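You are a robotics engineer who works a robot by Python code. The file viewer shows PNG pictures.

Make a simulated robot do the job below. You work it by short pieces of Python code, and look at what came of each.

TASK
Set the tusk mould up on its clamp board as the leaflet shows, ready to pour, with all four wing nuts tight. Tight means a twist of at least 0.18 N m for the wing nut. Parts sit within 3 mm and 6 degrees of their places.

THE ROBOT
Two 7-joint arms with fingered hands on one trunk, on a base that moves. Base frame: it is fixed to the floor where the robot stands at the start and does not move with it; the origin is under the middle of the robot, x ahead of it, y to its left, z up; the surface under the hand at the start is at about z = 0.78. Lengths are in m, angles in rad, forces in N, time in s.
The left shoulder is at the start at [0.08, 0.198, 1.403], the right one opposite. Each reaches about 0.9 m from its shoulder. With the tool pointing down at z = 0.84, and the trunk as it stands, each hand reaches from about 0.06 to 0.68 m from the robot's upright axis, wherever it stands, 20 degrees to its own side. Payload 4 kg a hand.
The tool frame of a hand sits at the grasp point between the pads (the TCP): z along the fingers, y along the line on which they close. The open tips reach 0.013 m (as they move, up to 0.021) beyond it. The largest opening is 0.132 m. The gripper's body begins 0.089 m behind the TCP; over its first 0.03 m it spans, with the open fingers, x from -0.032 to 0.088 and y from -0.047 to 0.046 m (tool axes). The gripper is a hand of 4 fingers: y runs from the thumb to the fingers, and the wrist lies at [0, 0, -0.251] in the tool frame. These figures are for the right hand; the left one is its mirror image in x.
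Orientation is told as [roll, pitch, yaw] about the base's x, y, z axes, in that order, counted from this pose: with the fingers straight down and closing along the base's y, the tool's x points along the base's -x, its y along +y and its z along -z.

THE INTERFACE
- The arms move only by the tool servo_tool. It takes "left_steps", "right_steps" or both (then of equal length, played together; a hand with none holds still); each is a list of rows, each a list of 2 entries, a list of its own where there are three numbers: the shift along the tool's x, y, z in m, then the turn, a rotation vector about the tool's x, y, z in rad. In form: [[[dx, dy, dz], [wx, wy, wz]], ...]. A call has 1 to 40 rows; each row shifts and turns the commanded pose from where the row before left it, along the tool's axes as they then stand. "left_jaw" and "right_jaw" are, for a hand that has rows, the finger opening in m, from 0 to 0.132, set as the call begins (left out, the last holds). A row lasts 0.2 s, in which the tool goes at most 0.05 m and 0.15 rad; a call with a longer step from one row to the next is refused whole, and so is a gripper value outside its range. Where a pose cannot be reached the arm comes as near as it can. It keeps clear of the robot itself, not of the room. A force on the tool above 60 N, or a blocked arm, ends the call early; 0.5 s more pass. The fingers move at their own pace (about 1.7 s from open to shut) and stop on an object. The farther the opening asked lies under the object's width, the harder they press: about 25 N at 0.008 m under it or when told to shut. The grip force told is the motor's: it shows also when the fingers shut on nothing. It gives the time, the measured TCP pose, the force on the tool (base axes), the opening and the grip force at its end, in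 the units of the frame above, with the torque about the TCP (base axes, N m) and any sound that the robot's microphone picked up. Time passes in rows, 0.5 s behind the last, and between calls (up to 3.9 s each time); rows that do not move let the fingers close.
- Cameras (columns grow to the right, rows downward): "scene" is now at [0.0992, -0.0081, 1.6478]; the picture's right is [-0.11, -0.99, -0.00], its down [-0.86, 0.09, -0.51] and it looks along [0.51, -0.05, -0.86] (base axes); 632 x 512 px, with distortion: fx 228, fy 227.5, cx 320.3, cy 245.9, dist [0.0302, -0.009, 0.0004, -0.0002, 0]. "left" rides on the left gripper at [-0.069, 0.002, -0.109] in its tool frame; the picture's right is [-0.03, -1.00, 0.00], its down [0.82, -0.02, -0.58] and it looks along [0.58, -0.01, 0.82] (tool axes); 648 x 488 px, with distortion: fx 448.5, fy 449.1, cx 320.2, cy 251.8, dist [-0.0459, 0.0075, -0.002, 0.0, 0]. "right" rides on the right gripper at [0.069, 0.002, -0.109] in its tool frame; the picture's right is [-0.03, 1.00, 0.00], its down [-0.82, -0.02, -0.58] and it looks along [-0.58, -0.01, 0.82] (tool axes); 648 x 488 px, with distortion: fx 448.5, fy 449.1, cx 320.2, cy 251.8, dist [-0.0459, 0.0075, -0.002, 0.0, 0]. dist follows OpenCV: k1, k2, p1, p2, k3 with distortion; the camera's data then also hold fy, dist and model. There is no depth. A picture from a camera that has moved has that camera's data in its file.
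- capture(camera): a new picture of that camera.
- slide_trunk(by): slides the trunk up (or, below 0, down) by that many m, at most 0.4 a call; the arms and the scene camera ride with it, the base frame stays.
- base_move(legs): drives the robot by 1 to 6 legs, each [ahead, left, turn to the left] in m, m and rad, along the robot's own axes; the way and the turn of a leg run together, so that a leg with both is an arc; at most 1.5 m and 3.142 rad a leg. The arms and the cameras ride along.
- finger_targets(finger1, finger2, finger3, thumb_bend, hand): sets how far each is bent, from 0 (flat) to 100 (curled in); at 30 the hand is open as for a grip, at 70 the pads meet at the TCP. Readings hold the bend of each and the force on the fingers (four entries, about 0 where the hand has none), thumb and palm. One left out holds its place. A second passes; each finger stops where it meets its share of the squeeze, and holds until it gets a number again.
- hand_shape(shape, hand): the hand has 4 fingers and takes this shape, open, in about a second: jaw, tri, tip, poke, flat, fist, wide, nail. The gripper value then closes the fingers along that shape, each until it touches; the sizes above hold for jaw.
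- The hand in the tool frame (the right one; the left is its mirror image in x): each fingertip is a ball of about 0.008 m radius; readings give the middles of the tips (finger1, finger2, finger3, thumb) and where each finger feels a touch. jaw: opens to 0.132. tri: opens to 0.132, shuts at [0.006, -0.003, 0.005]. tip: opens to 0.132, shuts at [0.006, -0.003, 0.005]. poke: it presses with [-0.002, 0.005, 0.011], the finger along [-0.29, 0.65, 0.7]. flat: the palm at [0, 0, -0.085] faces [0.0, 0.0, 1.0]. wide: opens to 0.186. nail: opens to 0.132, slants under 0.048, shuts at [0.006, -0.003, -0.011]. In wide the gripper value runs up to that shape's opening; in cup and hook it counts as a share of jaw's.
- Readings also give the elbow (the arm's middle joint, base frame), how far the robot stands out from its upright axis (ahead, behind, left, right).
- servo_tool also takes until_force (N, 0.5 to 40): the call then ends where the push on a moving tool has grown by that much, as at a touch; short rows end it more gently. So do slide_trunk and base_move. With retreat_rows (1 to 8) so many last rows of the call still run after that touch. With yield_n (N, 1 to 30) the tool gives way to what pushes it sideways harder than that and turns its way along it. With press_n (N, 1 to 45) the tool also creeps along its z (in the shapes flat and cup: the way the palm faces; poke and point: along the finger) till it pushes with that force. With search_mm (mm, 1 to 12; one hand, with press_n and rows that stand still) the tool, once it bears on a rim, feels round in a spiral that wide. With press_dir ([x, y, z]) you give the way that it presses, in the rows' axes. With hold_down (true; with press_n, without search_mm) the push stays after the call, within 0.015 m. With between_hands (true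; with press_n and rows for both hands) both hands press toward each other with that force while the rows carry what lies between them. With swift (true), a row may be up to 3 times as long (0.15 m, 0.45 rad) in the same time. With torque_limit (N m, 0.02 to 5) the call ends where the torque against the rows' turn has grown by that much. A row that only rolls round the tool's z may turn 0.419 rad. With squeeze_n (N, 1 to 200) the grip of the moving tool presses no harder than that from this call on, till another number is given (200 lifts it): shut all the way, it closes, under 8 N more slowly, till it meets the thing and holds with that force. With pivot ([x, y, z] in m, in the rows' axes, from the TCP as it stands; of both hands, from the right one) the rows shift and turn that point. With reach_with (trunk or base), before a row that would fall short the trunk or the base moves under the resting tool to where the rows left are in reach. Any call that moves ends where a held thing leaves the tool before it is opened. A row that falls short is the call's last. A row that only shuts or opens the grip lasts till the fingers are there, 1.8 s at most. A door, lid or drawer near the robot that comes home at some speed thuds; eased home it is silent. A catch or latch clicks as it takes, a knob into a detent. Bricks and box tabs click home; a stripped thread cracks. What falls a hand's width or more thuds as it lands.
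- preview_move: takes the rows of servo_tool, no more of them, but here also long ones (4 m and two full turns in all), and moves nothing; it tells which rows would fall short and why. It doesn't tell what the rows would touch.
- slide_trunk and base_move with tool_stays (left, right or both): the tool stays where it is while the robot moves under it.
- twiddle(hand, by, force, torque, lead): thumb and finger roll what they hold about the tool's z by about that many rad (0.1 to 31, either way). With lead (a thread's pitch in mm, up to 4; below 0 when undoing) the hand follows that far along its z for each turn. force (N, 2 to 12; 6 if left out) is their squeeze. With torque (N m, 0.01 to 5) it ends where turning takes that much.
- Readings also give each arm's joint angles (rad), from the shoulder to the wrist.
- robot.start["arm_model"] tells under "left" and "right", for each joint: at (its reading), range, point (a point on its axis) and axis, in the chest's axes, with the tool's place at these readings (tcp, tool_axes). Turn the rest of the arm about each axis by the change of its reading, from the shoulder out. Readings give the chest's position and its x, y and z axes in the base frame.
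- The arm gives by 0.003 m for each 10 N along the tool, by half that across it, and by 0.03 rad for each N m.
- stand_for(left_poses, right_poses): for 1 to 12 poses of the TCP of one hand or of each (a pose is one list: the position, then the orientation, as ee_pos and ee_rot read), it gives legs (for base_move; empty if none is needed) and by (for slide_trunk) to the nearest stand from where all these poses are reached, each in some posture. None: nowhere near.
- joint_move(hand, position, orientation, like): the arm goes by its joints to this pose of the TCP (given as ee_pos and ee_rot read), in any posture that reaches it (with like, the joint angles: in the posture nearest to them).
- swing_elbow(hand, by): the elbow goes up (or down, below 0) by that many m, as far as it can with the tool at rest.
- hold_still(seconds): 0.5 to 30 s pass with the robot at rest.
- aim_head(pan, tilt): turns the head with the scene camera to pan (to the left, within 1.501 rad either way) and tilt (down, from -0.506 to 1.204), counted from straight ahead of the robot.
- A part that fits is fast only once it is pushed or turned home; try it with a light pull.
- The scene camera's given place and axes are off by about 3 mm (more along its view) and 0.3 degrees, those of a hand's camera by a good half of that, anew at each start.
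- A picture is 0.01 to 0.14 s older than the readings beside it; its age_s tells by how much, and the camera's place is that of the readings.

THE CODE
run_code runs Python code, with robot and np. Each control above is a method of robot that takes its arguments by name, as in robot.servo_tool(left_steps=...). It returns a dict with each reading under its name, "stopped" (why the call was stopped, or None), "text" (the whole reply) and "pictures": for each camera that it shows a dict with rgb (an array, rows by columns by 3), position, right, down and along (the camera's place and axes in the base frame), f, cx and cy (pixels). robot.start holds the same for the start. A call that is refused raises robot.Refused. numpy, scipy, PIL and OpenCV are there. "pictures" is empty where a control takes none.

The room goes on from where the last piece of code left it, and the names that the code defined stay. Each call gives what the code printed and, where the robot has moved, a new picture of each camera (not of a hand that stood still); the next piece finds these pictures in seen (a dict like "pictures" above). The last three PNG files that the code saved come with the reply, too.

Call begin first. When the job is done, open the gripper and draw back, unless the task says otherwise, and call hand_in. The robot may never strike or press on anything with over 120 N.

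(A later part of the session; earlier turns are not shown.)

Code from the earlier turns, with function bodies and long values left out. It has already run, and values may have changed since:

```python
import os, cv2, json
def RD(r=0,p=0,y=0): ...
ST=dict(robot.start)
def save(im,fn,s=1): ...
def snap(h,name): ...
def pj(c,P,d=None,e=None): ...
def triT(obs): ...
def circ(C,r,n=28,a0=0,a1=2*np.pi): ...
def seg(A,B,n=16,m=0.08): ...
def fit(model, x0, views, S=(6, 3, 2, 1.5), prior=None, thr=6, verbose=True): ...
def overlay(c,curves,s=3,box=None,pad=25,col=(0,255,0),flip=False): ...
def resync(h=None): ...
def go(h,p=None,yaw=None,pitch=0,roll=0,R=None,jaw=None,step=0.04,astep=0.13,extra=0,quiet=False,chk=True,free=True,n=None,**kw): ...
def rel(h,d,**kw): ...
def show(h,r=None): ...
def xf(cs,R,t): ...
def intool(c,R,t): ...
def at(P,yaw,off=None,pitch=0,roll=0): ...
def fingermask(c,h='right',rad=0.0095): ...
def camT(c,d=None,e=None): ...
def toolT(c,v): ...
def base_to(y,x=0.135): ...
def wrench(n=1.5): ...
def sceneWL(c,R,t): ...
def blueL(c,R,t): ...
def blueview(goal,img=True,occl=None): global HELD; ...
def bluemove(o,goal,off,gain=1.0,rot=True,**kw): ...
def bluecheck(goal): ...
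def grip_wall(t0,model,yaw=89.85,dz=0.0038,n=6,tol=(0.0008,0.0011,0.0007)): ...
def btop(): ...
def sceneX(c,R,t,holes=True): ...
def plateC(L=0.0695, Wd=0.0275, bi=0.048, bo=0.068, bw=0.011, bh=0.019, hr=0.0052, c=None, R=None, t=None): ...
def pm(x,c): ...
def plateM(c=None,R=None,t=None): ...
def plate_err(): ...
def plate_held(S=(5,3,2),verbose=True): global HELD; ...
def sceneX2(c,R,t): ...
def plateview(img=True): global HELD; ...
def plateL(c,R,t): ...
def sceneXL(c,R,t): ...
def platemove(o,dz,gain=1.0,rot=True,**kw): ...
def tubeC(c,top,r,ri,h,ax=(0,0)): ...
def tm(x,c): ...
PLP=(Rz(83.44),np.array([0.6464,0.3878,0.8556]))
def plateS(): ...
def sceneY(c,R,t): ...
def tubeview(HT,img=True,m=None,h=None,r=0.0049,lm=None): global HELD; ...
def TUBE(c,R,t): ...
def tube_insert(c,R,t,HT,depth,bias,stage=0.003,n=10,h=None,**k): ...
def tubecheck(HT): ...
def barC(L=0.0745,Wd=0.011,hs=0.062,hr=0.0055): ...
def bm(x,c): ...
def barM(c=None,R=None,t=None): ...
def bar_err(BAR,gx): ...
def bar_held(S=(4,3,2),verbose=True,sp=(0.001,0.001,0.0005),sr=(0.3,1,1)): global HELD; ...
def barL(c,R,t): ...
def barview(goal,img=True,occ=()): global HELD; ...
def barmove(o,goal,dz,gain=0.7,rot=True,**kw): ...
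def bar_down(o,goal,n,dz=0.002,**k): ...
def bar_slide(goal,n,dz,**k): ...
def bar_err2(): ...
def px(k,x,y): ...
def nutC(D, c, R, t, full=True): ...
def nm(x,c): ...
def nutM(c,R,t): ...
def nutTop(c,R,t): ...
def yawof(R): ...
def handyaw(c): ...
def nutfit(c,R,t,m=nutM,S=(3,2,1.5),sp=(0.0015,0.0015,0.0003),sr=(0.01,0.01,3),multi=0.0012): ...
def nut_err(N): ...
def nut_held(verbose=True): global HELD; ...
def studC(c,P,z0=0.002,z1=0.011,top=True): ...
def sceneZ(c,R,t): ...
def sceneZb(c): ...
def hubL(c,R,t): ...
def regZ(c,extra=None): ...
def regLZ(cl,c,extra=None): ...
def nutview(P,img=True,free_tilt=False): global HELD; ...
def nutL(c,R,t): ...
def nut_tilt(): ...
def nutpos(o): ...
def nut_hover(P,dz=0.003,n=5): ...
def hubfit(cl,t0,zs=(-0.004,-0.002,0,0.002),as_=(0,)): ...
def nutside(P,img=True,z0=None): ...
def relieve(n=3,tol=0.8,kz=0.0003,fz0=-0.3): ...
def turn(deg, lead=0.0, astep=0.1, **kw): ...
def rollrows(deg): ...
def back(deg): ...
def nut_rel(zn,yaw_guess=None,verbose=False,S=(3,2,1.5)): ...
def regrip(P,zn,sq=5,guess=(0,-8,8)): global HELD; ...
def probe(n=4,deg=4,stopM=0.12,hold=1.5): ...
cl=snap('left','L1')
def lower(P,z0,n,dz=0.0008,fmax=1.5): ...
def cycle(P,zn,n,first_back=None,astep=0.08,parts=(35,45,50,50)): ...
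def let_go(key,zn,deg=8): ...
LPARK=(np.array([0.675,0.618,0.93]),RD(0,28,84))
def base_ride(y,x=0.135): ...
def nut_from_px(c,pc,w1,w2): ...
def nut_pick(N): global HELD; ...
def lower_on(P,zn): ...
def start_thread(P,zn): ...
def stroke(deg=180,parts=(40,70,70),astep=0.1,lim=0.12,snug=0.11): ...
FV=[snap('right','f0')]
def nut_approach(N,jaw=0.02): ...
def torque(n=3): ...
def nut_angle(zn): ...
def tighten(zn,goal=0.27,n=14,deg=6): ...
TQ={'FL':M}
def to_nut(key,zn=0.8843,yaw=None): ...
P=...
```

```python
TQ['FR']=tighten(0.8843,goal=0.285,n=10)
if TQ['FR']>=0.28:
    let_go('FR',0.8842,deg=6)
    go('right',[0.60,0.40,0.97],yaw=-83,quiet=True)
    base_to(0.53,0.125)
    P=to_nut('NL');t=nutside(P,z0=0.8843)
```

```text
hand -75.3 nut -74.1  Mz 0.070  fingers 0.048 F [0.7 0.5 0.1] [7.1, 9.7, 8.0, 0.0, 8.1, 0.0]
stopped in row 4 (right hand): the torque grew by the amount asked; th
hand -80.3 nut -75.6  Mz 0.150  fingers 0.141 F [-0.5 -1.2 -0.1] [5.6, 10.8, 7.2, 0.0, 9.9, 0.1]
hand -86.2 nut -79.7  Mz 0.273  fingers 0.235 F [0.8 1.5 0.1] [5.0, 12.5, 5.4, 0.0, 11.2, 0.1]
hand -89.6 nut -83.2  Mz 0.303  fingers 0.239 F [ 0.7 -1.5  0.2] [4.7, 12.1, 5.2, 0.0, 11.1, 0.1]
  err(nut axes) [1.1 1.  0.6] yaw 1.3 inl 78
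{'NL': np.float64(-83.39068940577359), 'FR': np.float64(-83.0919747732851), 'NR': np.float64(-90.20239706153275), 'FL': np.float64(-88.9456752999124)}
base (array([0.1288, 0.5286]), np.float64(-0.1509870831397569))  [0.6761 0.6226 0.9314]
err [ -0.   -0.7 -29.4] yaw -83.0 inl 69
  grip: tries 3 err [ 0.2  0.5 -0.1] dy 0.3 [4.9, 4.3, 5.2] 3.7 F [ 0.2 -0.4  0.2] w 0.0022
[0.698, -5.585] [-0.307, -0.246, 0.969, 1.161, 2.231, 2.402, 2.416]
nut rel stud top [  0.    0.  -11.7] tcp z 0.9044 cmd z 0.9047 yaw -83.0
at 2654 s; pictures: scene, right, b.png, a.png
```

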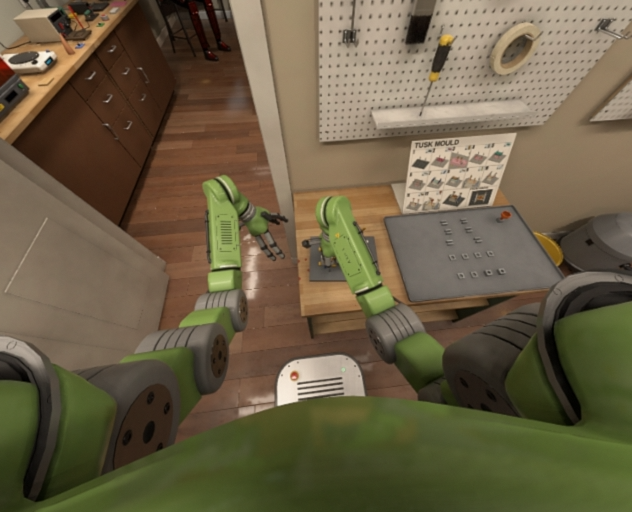

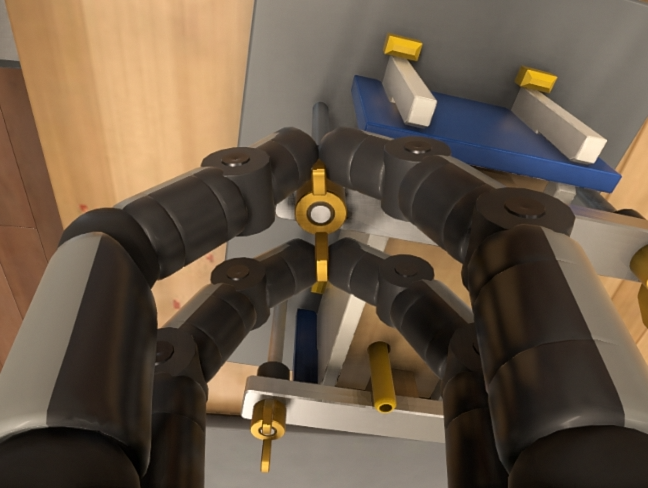

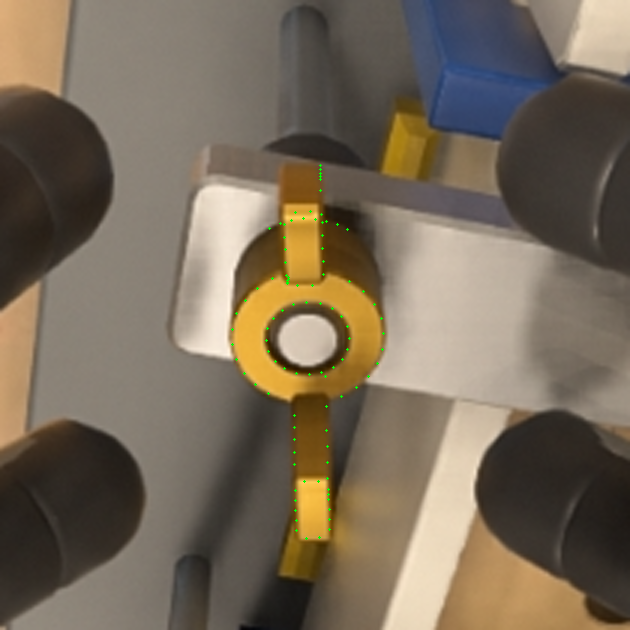

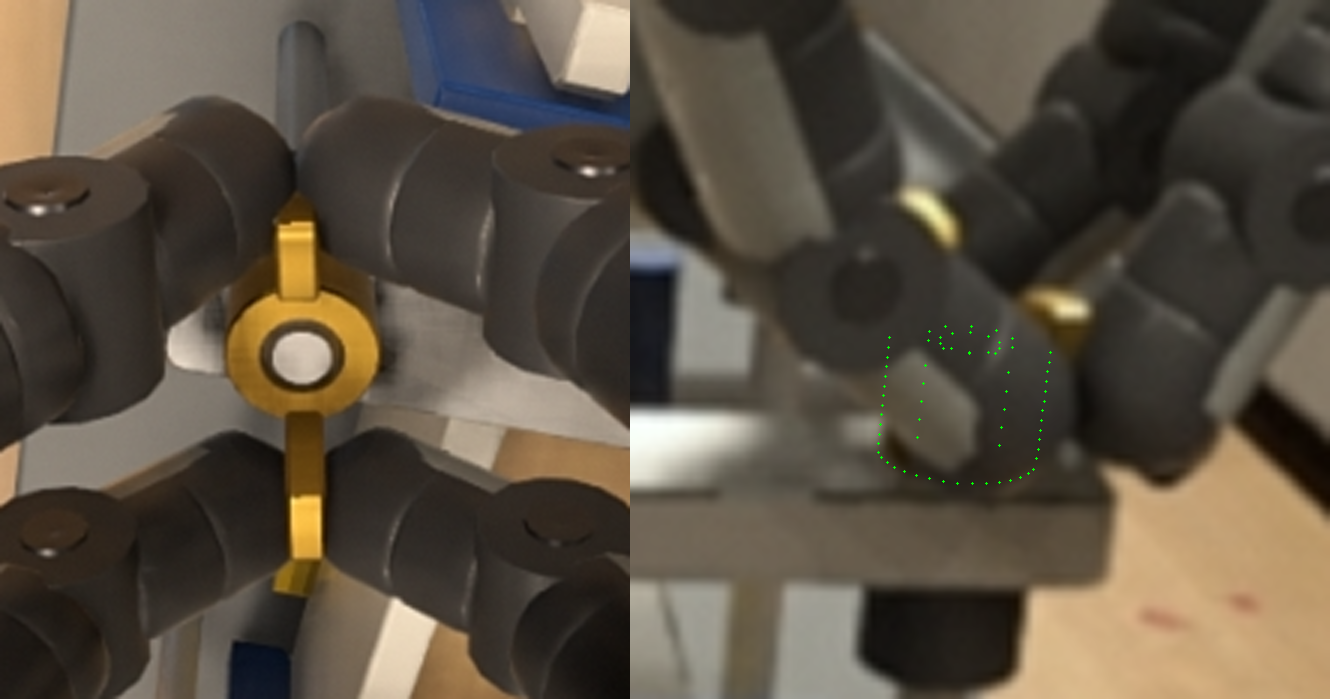

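```python
TQ['NL']=tighten(0.8843,goal=0.285,n=10,deg=4)
let_go('NL',0.8842,deg=6);print(TQ)
```

```text
hand -82.9 nut -82.9  Mz -0.030  fingers -0.032 F [ 0.8 -0.6  0.1] [9.1, 8.5, 9.0, 0.0, 7.9, 0.0]
hand -86.9 nut -85.8  Mz 0.123  fingers 0.089 F [0.4 1.7 0. ] [7.6, 10.8, 8.4, 0.0, 9.6, 0.0]
hand -90.7 nut -83.9  Mz 0.240  fingers 0.179 F [-0.   1.2 -0.2] [5.6, 12.0, 6.4, 0.0, 11.0, 0.0]
hand -94.5 nut -87.1  Mz 0.267  fingers 0.221 F [-0.1 -1.1  0. ] [5.8, 12.6, 6.5, 0.0, 12.1, 0.0]
hand -96.8 nut -89.6  Mz 0.290  fingers 0.244 F [ 0.2 -1.5  1.8] [5.9, 13.3, 6.1, 0.0, 12.5, 0.0]
  err(nut axes) [0.6 0.1 1.1] yaw 2.8 inl 66
{'NL': np.float64(-88.61932854279262), 'FR': np.float64(-83.0919747732851), 'NR': np.float64(-90.20239706153275), 'FL': np.float64(-88.9456752999124)}
{'FL': np.float64(0.2866666666666667), 'NR': np.float64(0.31), 'NL': np.float64(0.29), 'FR': np.float64(0.3033333333333333)}
at 2671 s; pictures: scene, right
```

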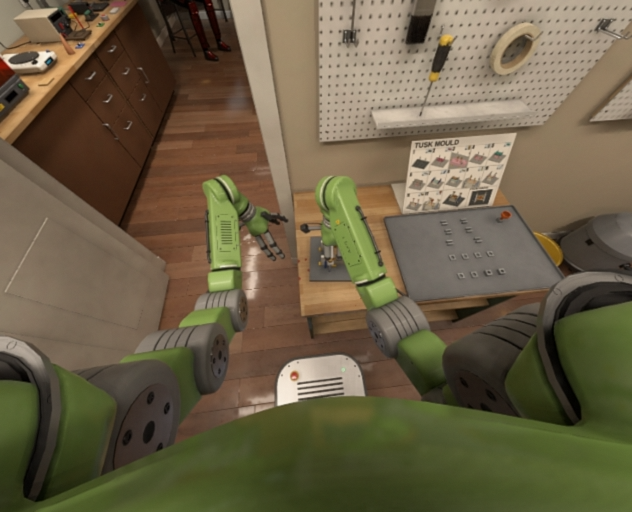

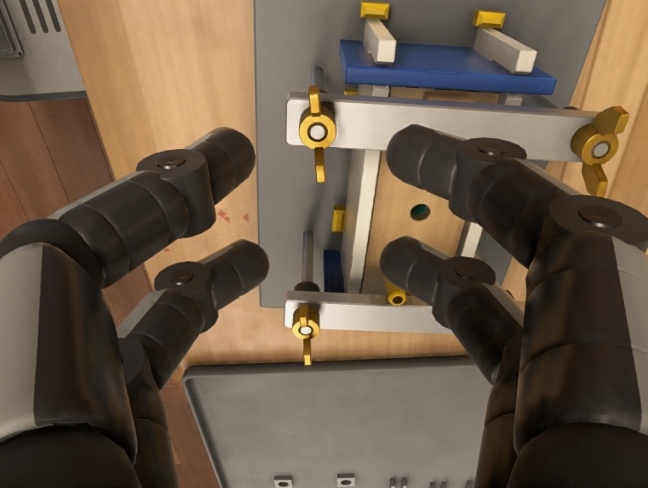

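```python
ims=[]
for c,(u,v) in zip(FV,[(340,205),(343,185),(306,195),(362,175)]):
    ims.append(cv2.resize(c['rgb'][v-60:v+60,u-60:u+60],(600,600),interpolation=cv2.INTER_CUBIC))
save(np.vstack([np.hstack(ims[:2]),np.hstack(ims[2:])]),'a.png')
```

```text
at 2671 s; pictures: a.png
```

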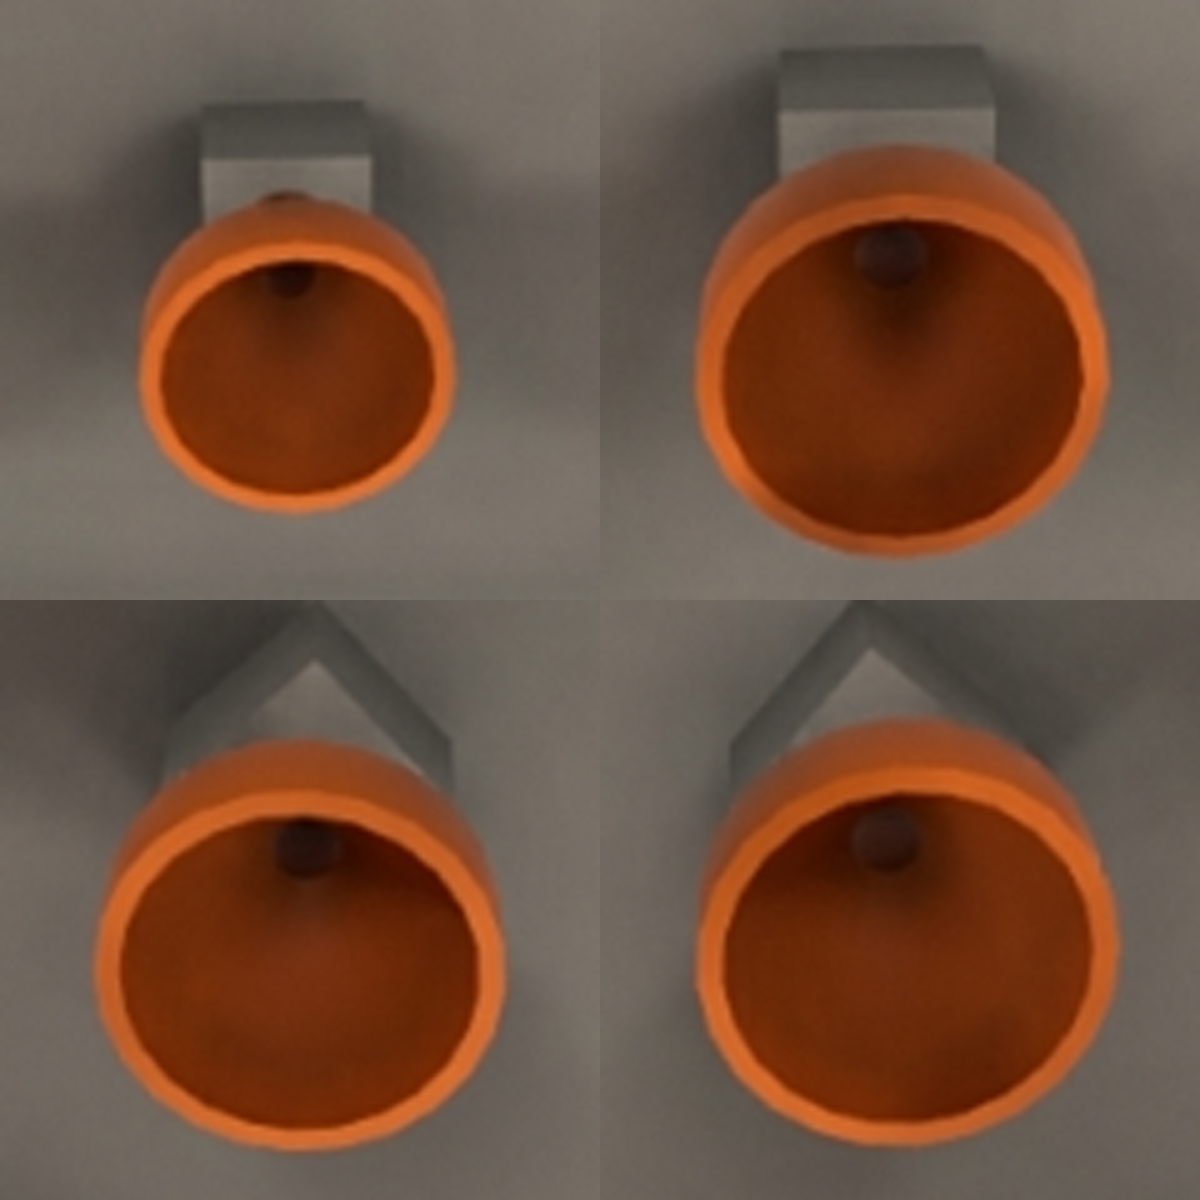

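```python
Pf,res=triT([(c,uv) for c,uv in zip(FV,[(339.5,220.5),(343.5,200),(306,209),(363.5,186)])]);print(Pf,res)
for c in FV: c.pop('mask',None)
x=fit(lambda x,c:[circ(x[:3],x[3],40),circ(x[:3],x[4],40)],[*Pf,0.016,0.014],FV,S=(4,2,1.5),thr=4)
FT=x.copy()
go('right',[0.60,0.33,0.99],yaw=0,quiet=True)
resync('left');go('left',[0.66,0.68,1.05],quiet=True,step=0.025)
base_ride(-0.12,0.16)
go('left',[0.70,-0.06,1.0],R=RD(0,35,92),quiet=True,step=0.025);go('left',[0.72,-0.14,0.87],step=0.02,extra=4)
cl=snap('left','L1');u,v=pj(cl,FT[:3]-[0,0,0.025])[0].astype(int)
save(overlay(cl,[circ(FT[:3],FT[3],30)],7,box=[u-70,v-70,u+70,v+70],flip=True),'a.png')
```

```text
[ 0.7558 -0.3223  0.8328] [[0.1, -0.1], [-1.5, -0.8], [-1.3, 2.7], [-1.1, -1.8]]
fit [ 0.7557 -0.3226  0.8334  0.0154  0.0147] n 232 of 320 med 0.82
base (array([ 0.1564, -0.1315]), np.float64(-0.32287442167900404))  [0.69   0.0171 1.0478] [ 0.6276 -0.331   0.9919]
l t=2683 [ 0.7054 -0.0903  0.9538] [ 0.2 34.5 91.9] F [ 1.   0.5 -0.1] M [ 0.01 -0.02  0.  ] w 0.1319 g 0.1 [0.0, 0.0, 0.1, 0.0] 
   NOTE: left hand out of reach, approached as far as the arm can: row 4 (row 4: joint 5 at its end (1 is at the shoulder); short by 0.02 m and 0.0 rad)
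Traceback (most recent call last):
  File "code265", line 9, in <module>
    go('left',[0.70,-0.06,1.0],R=RD(0,35,92),quiet=True,step=0.025);go('left',[0.72,-0.14,0.87],step=0.02,extra=4)
                                                                    ~~^^^^^^^^^^^^^^^^^^^^^^^^^^^^^^^^^^^^^^^^^^^^
  File "code29", line 30, in go
    if bad and chk: raise Short(r['stopped'] or 'reach')
                    ^^^^^^^^^^^^^^^^^^^^^^^^^^^^^^^^^^^^
Short: reach
at 2683 s; pictures: scene, right, left
```

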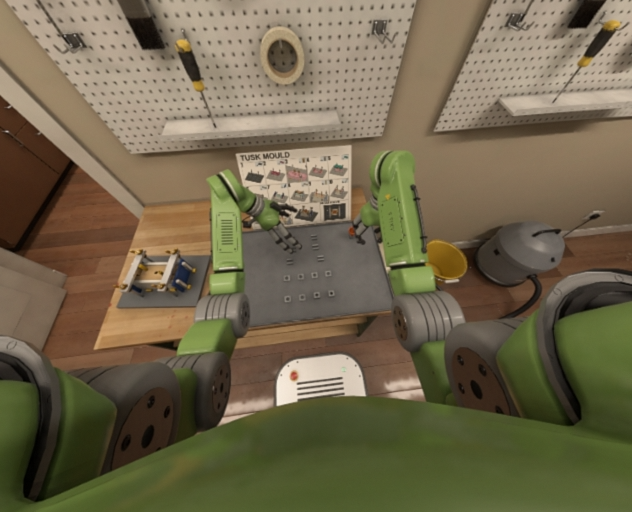

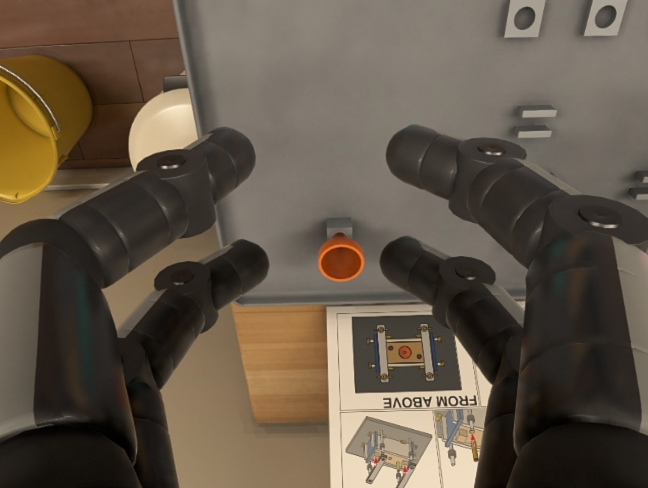

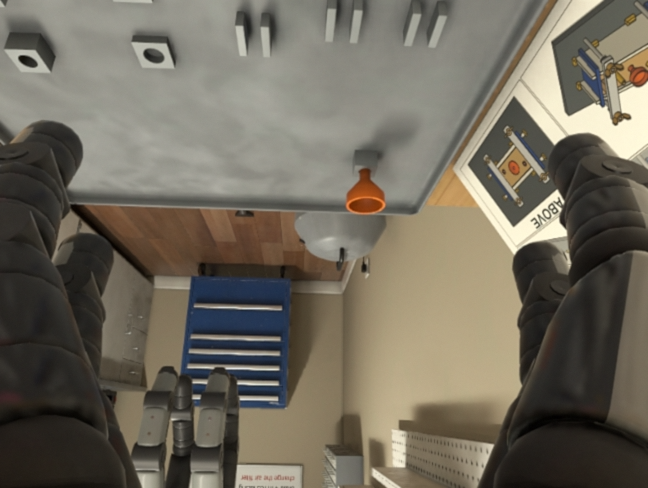

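```python
FL_=snap('left','fl');FR_=snap('right','fr')
def rimfit(c,t0,Ro=0.0162,Ri=0.0142):
    return fit(lambda x,c:[circ(x[:3],x[3],40),circ(x[:3],x[4],40)],[*t0,Ro,Ri],[c],S=(3,2,1.5),thr=4,prior=[0.002,0.002,0.00001,0.001,0.001])
for c in FV[1:]: rimfit(c,FT[:3])
ims=[]
for c,fl in ((FL_,True),(FR_,False)):
    u,v=pj(c,FT[:3]-[0,0,0.02])[0].astype(int)
    ims.append(overlay(c,[circ(FT[:3],0.0162,30),circ(FT[:3]-[0,0,0.008],0.0162,30),circ([*FT[:2],0.7955],0.005,16),circ([*FT[:2],0.807],0.005,16)],8,box=[u-45,v-45,u+45,v+45],flip=fl))
save(np.hstack(ims),'a.png')
```

```text
fit [ 0.7559 -0.3228  0.8334  0.0159  0.0141] n 56 of 80 med 0.69
fit [ 0.7549 -0.3227  0.8334  0.0169  0.0148] n 67 of 80 med 0.07
fit [ 0.7567 -0.3231  0.8334  0.0168  0.0147] n 65 of 80 med 0.07
at 2683 s; pictures: a.png
```

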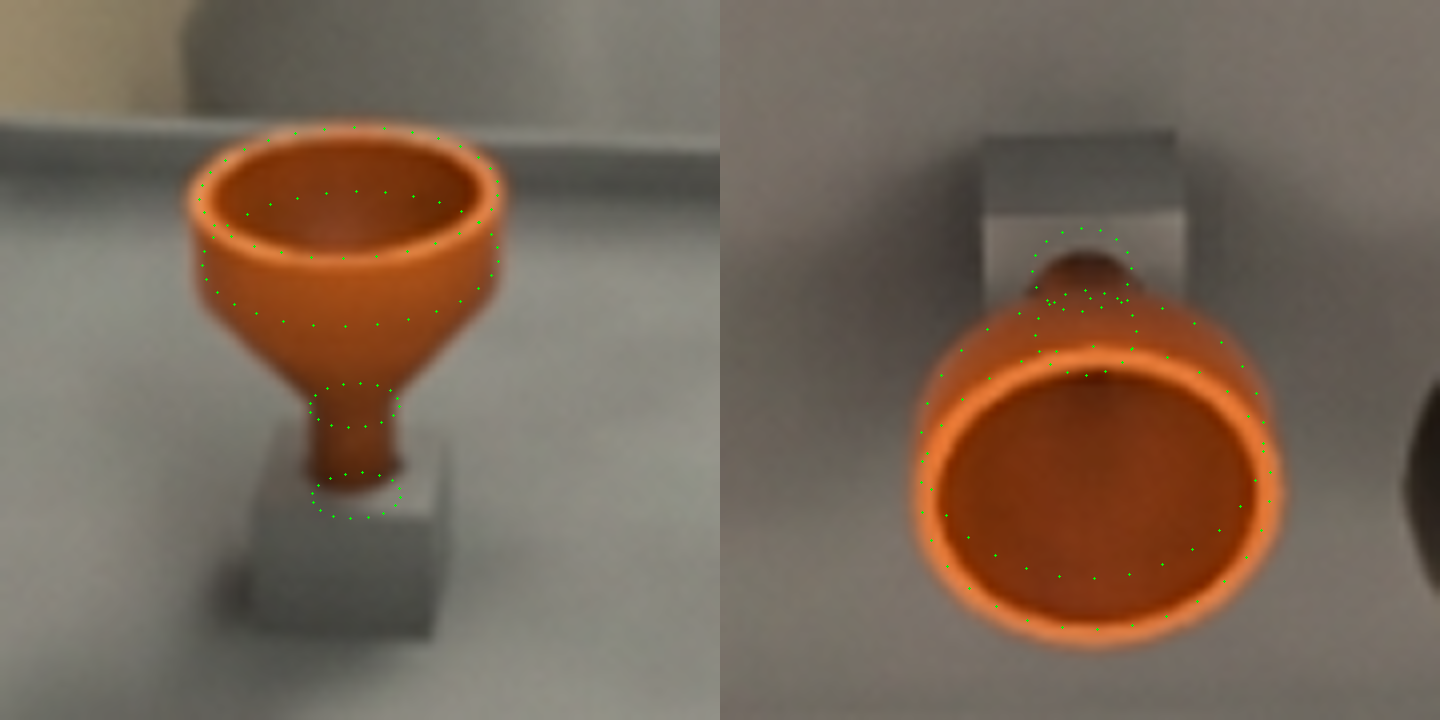

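```python
FD=np.array([0.0169,0.0148,0.010,0.024,0.0047,0.050]) # Ro,Ri,hc,hs,rs,H
def funC(D,o,zmin=None):
    Ro,Ri,hc,hs,rs,H=D;d=np.hypot(*o[:2]);a=np.arctan2(o[1],o[0]);pt=lambda r,th,z:[r*np.cos(th),r*np.sin(th),z]
    b=np.arccos(min(Ro/d,0.99));k=(Ro-rs)/(hs-hc);z0=-hs-rs/k;q=k*(o[2]-z0)/d;bs=np.arccos(min(rs/d,0.99))
    cs=[circ([0,0,0],Ro,44),circ([0,0,0],Ri,40)]
    cs+=[seg(pt(Ro,a+s*b,-0.002),pt(Ro,a+s*b,-hc+0.001),5) for s in (1,-1)]
    bc=np.arccos(np.clip(q,-1,1))
    if q<0.9: cs+=[seg(pt(Ro,a+s*bc,-hc),pt(rs,a+s*bc,-hs),10,0.1) for s in (1,-1)]
    else: cs+=[circ([0,0,-hc],Ro,18,a-b+0.2,a+b-0.1)]
    zb=-H if zmin is None else zmin
    cs+=[seg(pt(rs,a+s*bs,-hs-0.001),pt(rs,a+s*bs,zb+0.0012),16) for s in (1,-1)]
    if zmin is None: cs+=[circ([0,0,-H],rs,10,a-bs+0.4,a+bs-0.15)]
    return cs
def funVis(D,o,cs):
    Ro,Ri,hc,hs,rs,H=D;out=[]
    for Pn,Tn in cs:
        dirs=o-Pn;dirs/=np.linalg.norm(dirs,axis=1)[:,None];Q=Pn[:,None]+dirs[:,None]*np.linspace(0.002,0.07,50)[None,:,None]
        r=np.interp(-Q[...,2],[0,hc,hs,H],[Ro,Ro,rs,rs]);hid=((np.hypot(Q[...,0],Q[...,1])<r+0.0006)&(Q[...,2]<0)&(Q[...,2]>-hs+0.002)).any(1)&(Pn[:,2]<-hs)
        out.append(~hid)
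    return out
def funM(c,R,t,zmin=None):
    o=R.T@(camT(c)[0]-t);cs=funC(FD,o,zmin);return [(Pn[v],Tn[v]) for (Pn,Tn),v in zip(cs,funVis(FD,o,cs)) if v.any()]
def red(c):
    im=c['rgb'].astype(np.float32);y=np.clip((im[...,0]-im[...,1])/(im.sum(2)/3+15)*150,0,130)
    d=dict(c);d['rgb']=np.repeat(y[...,None],3,2);return d
t0=np.array([0.7557,-0.3226,0.8335]);o=camT(FL_)[0]-t0;V=funVis(FD,o,funC(FD,o,-0.033))
x=fit(lambda x,c:[(Pn[v]+x[:3],Tn[v]) for (Pn,Tn),v in zip(funC([*x[3:8],0.05],o,-0.033),V)],[*t0,*FD[:5]],[FL_],S=(3,2,1.5),thr=3,prior=[0.002,0.0001,0.002,0.001,0.001,0.002,0.002,0.001])
save(overlay(FL_,[(Pn+x[:3],Tn) for Pn,Tn in funC([*x[3:8],0.05],o,-0.033)],9,box=[320,135,410,225],flip=True),'a.png')
```

```text
fit [ 0.756  -0.3226  0.833   0.0167  0.0144  0.0099  0.0249  0.0047] n 146 of 146 med 0.09
at 2683 s; pictures: a.png
```

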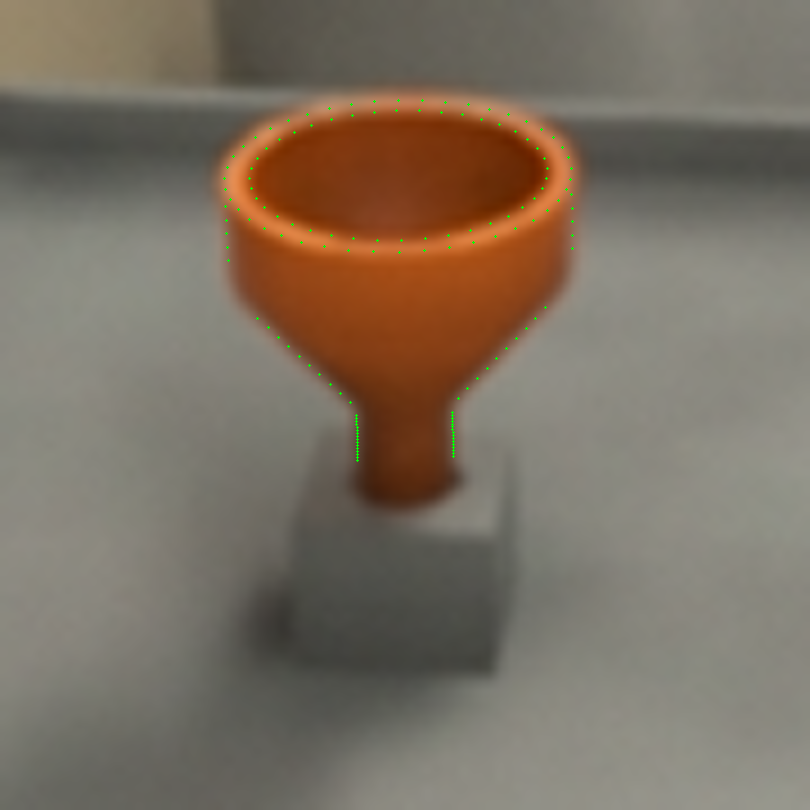

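```python
FD=np.array([0.0168,0.0147,0.010,0.0249,0.0047,0.050])
funH=lambda c,R,t: funM(c,R,t,zmin=-0.033)
def funfit(c,R,t,m=funH,sp=(0.0015,0.0015,0.0006),sr=(0.01,0.01,0.01),multi=0.0015):
    return nutfit(c,R,t,m=m,sp=sp,sr=sr,multi=multi)
def fun_err(t0):
    c=snap('right','f');c['mask']=fingermask(c,rad=0.0085);R,t,s=funfit(c,np.eye(3),np.array([t0[0],t0[1],0.8333]))
    e=t-toolT(c,[0,0.0002,0]);print('t',t,'err',(e*1000).round(1),'inl',s);return c,t,e
resync()
go('right',[0.745,-0.3226,0.92],yaw=0,jaw=0.038,quiet=True,step=0.025)
go('right',[0.7557,-0.3226,0.865],quiet=True,step=0.015,extra=3)
c,t,e=fun_err(t0)
rel('right',e*[0.8,0.8,0.5],step=0.006,extra=2,quiet=True)
c,t,e=fun_err(t)
rel('right',e*[0.7,0.7,1]+[0,0,0.002],step=0.004,extra=2,quiet=True,until_force=4)
for i in range(6):
    c,t,e=fun_err(t)
    if np.abs(e[:2]).max()<0.0005 and abs(e[2])<0.0008: break
    rel('right',e*0.55,extra=2,quiet=True,free=False)
show('right');print(ST['right_joint angles'])
cl=snap('left','L1');u,v=pj(cl,t-[0,0,0.01])[0].astype(int)
save(np.hstack([overlay(c,xf(funH(c,np.eye(3),t),np.eye(3),t),3,box=[200,110,450,350]),overlay(cl,xf(funH(cl,np.eye(3),t),np.eye(3),t),6,box=[u-60,v-60,u+60,v+60],flip=True)]),'a.png')
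```

```text
t [ 0.7545 -0.3223  0.8339] err [  0.3   1.3 -31.7] inl 108
t [ 0.7561 -0.3234  0.8333] err [  0.4  -0.9 -16. ] inl 109
t [ 0.7557 -0.3221  0.8329] err [-0.2 -1.2 -2.9] inl 104
t [ 0.7552 -0.322   0.8334] err [-0.3  0.2  0. ] inl 105
r t=2690 [ 0.7568 -0.322   0.8343] [-0.2  0.1 -0.3] F [-0.2  0.1  0.1] M [-0.01 -0.    0.01] w 0.037 g 0.0 [0.1, 0.0, 0.0, 0.0] 
[-0.019, 0.312, 0.698, 0.564, 2.52, 1.915, 0.967]
at 2690 s; pictures: scene, right, a.png
```

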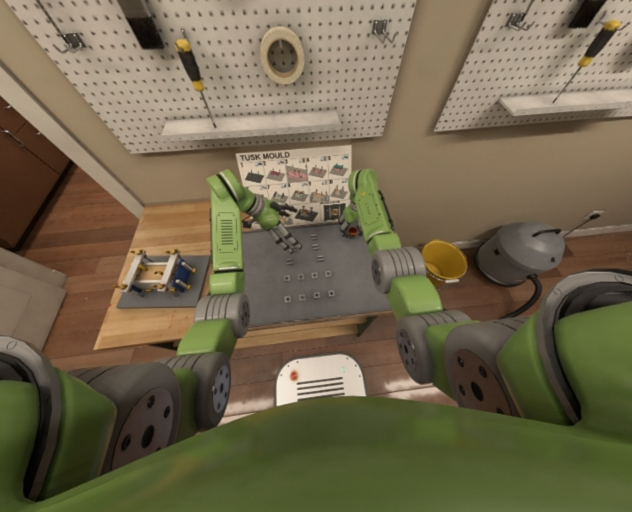

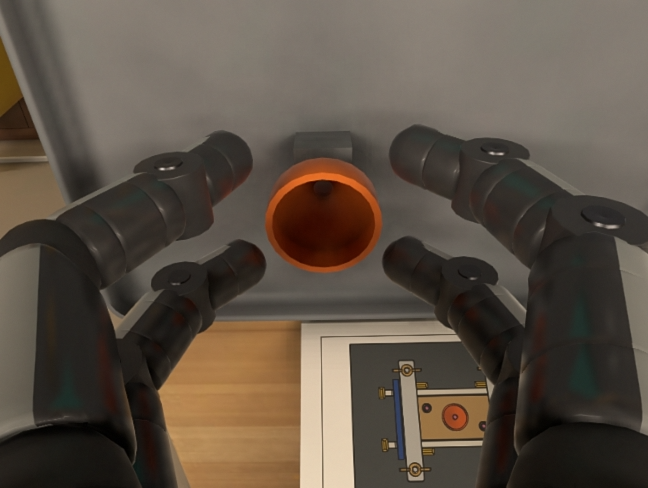

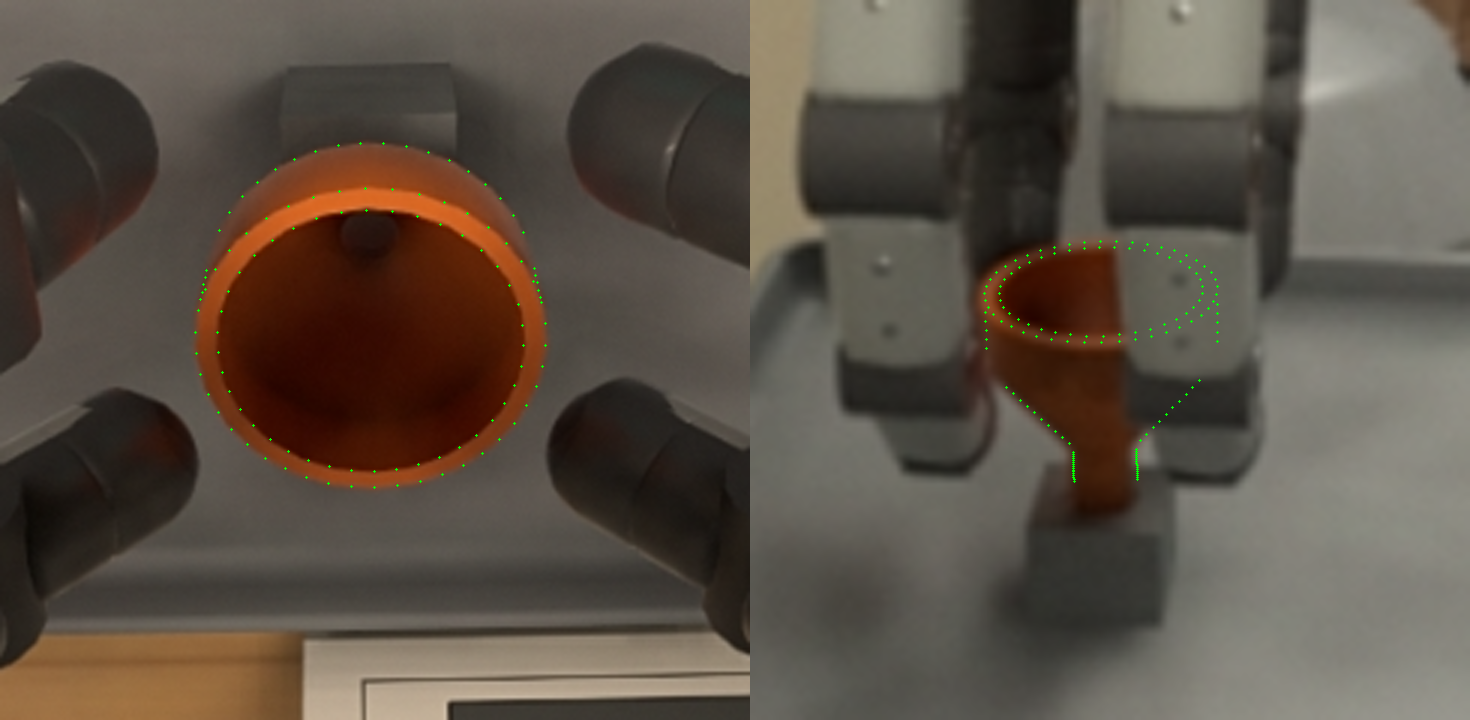

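```python
go('right',jaw=0.0,extra=8,squeeze_n=5,free=False)
print(ST['right_fingertips'],ST.get('right_touch'),wrench(1))
c,t,e=fun_err(t)
cl=snap('left','L1');u,v=pj(cl,t-[0,0,0.01])[0].astype(int)
save(np.hstack([overlay(c,xf(funH(c,np.eye(3),t),np.eye(3),t),3,box=[200,110,450,350]),overlay(cl,xf(funH(cl,np.eye(3),t),np.eye(3),t),6,box=[u-60,v-60,u+60,v+60],flip=True)]),'a.png')
```

```text
r t=2693 [ 0.7567 -0.3219  0.8344] [-0.2  0.1 -0.1] F [ 0.6  0.5 -0.1] M [ 0.03 -0.03  0.01] w 0.0107 g 4.3 [4.7, 4.6, 4.4, 4.0] 
[[0.0177, 0.0112, 0.005], [-0.0179, 0.0107, 0.005], [-0.0181, -0.0136, 0.0048], [0.019, -0.0127, 0.0052]] [[0.0139, 0.0067, 0.0048], [-0.0141, 0.0074, 0.0055], [-0.014, -0.0097, 0.0048], [0.0143, -0.0099, 0.0046]] (array([-0.2401,  0.2213, -0.09  ]), array([-0.0308, -0.0325, -0.01  ]))
t [ 0.7551 -0.3229  0.834 ] err [-0.3 -0.9  0.5] inl 49
at 2694 s; pictures: scene, right, a.png
```

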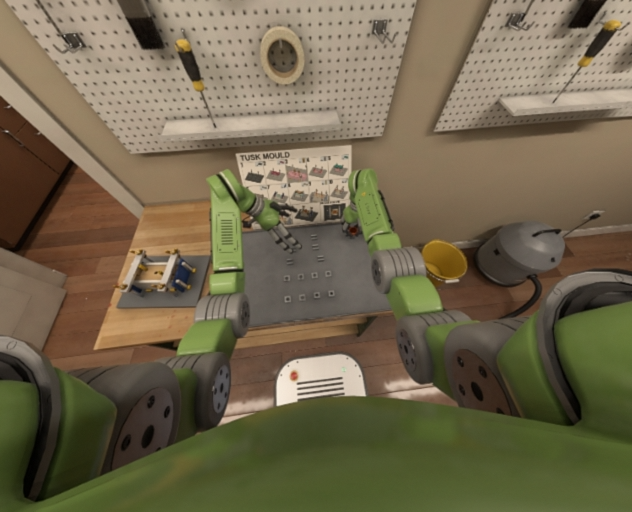

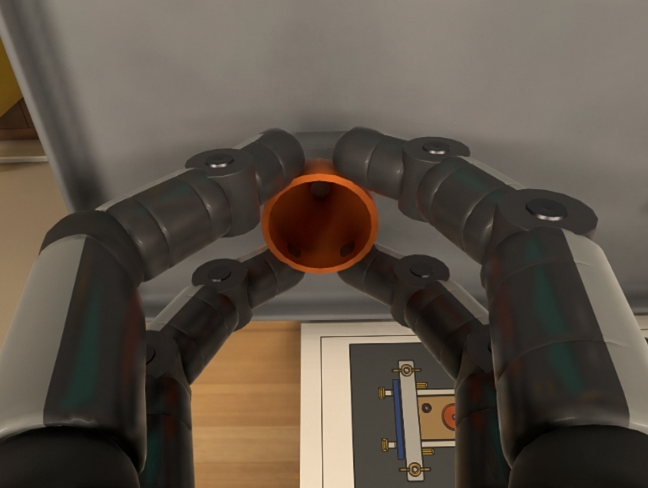

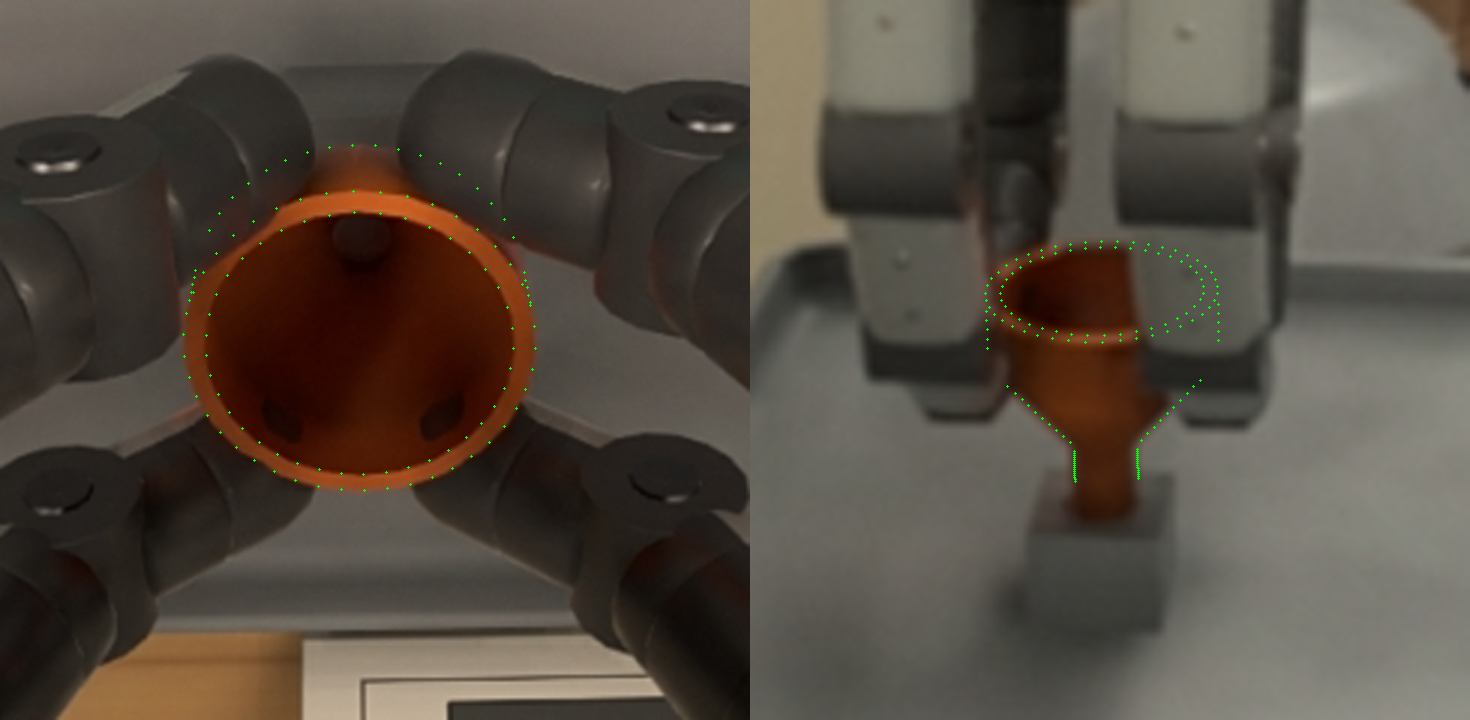

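```python
rel('right',[0,0,0.008],step=0.002,extra=1,quiet=True,free=False);print(wrench(0.6))
rel('right',[0,0,0.012],step=0.003,extra=1,quiet=True,free=False);print(wrench(0.6))
rel('right',[0,0,0.02],step=0.006,extra=4)
c=snap('right','f');c['mask']=fingermask(c,rad=0.0085)
R,t,s=funfit(c,np.eye(3),toolT(c,[0.0003,-0.0008,-0.0003]),m=funM,sp=(0.001,0.001,0.0005),sr=(1,1,0.01),multi=0.0008);print(intool(c,R,t)[1]*1000,np.degrees(R[:2,2]),s)
cl=snap('left','L1');u,v=pj(cl,t-[0,0,0.02])[0].astype(int);FH=(c,cl)
save(np.hstack([overlay(c,xf(funM(c,R,t),R,t),3,box=[200,110,450,350]),overlay(cl,xf(funM(cl,R,t),R,t),6,box=[u-60,v-60,u+60,v+60],flip=True)]),'a.png')
```

```text
(array([-0.51  ,  0.1444, -0.41  ]), array([0.  , 0.  , 0.02]))
(array([-0.1999, -0.211 , -0.17  ]), array([-0.006 , -0.0128,  0.04  ]))
r t=2700 [ 0.7566 -0.3226  0.8716] [-0.2  0.1 -0.1] F [-0.7 -0.7 -0.1] M [-0.02  0.03  0.  ] w 0.0096 g 5.5 [5.4, 4.6, 5.4, 4.1] 
[ 0.4527 -0.3414 -0.3529] [-0.8942  0.8939] 56
at 2700 s; pictures: scene, right, a.png
```

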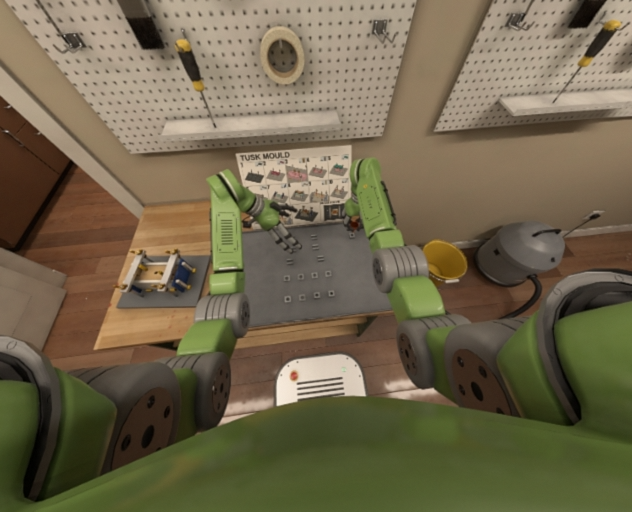

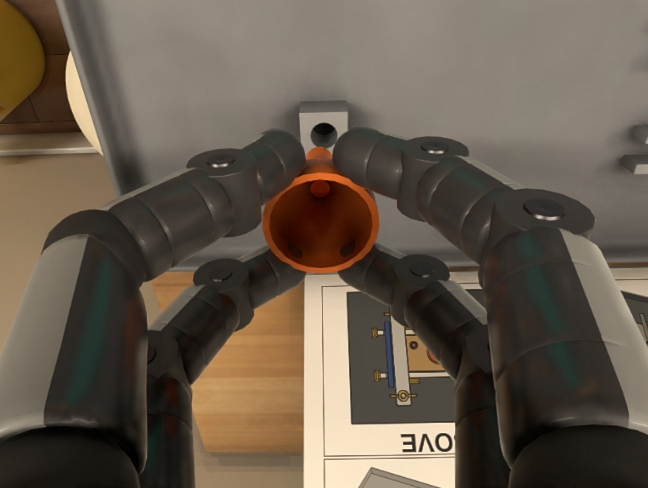

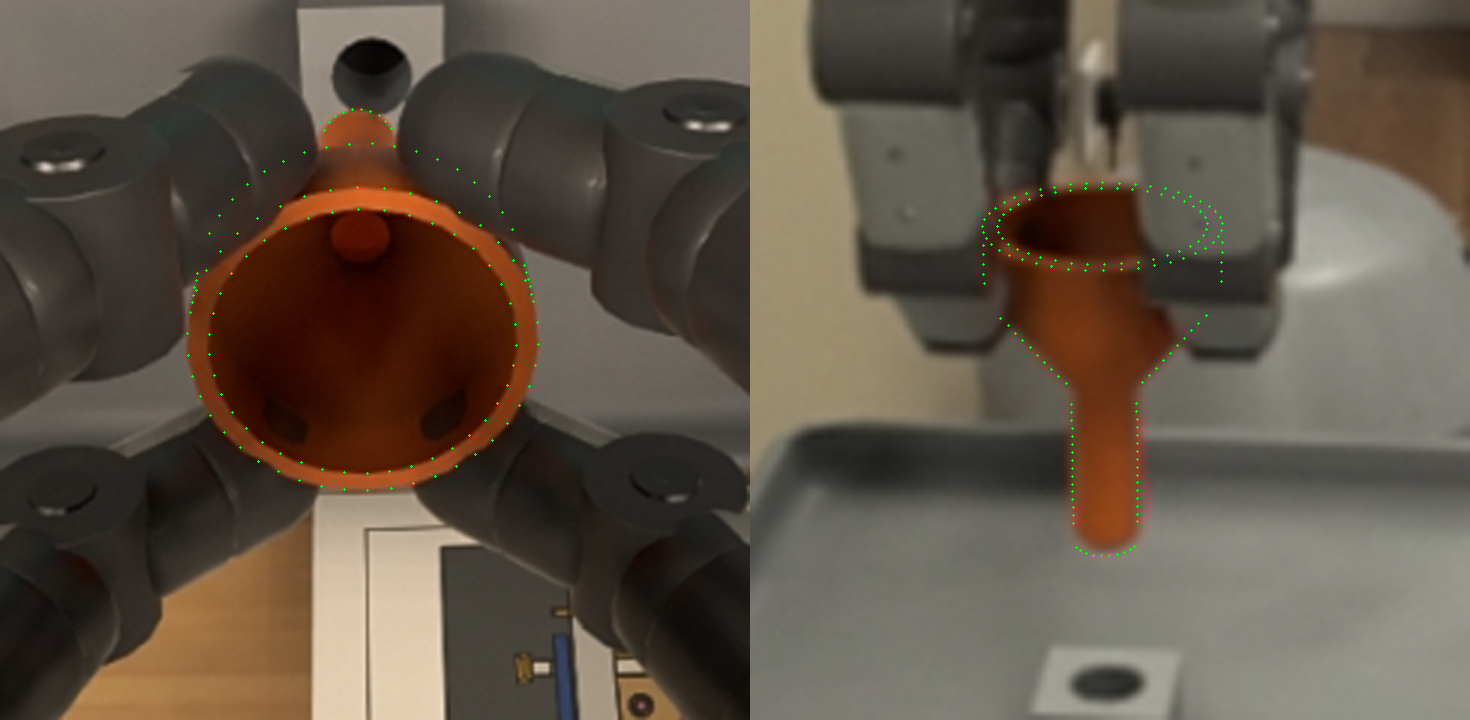

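```python
HELD=intool(c,np.eye(3),t);FD[5]=0.0497
resync('left');go('left',[0.68,-0.03,1.05],R=RD(0,30,86),quiet=True,step=0.025)
go('right',[0.74,-0.322,0.95],quiet=True,step=0.02);go('right',[0.64,-0.29,1.0],yaw=65,quiet=True,step=0.025)
base_ride(0.49,0.135)
go('left',[0.675,0.622,1.04],R=LPARK[1],quiet=True,step=0.025);go('left',LPARK[0]+[0,0.002,0],step=0.02,extra=2)
HT=PLP[1].copy();go('right',**at(HT+[0,0,0.05+0.05],65,off=HELD[1]),quiet=True,extra=3,step=0.02)
show('right');print(ST['right_joint angles'])
```

```text
base (array([0.1388, 0.4977]), np.float64(-0.4374659807051688))  [0.662  0.5975 1.0471] [0.6213 0.335  0.9995]
l t=2713 [0.6762 0.6216 0.93  ] [ 0.2 28.  84.1] F [ 0.1 -0.1  0.9] M [0.01 0.   0.01] w 0.1319 g 0.0 [0.0, 0.1, 0.0, 0.0] 
r t=2715 [0.6453 0.3895 0.955 ] [-0.1  0.1 65.2] F [-0.3  0.   1.5] M [ 0.04 -0.03 -0.04] w 0.0102 g 5.1 [6.5, 5.6, 7.0, 5.4] 
[-0.222, -0.22, 1.344, 0.747, 2.244, 2.379, -0.248]
at 2715 s; pictures: scene, right, left
```

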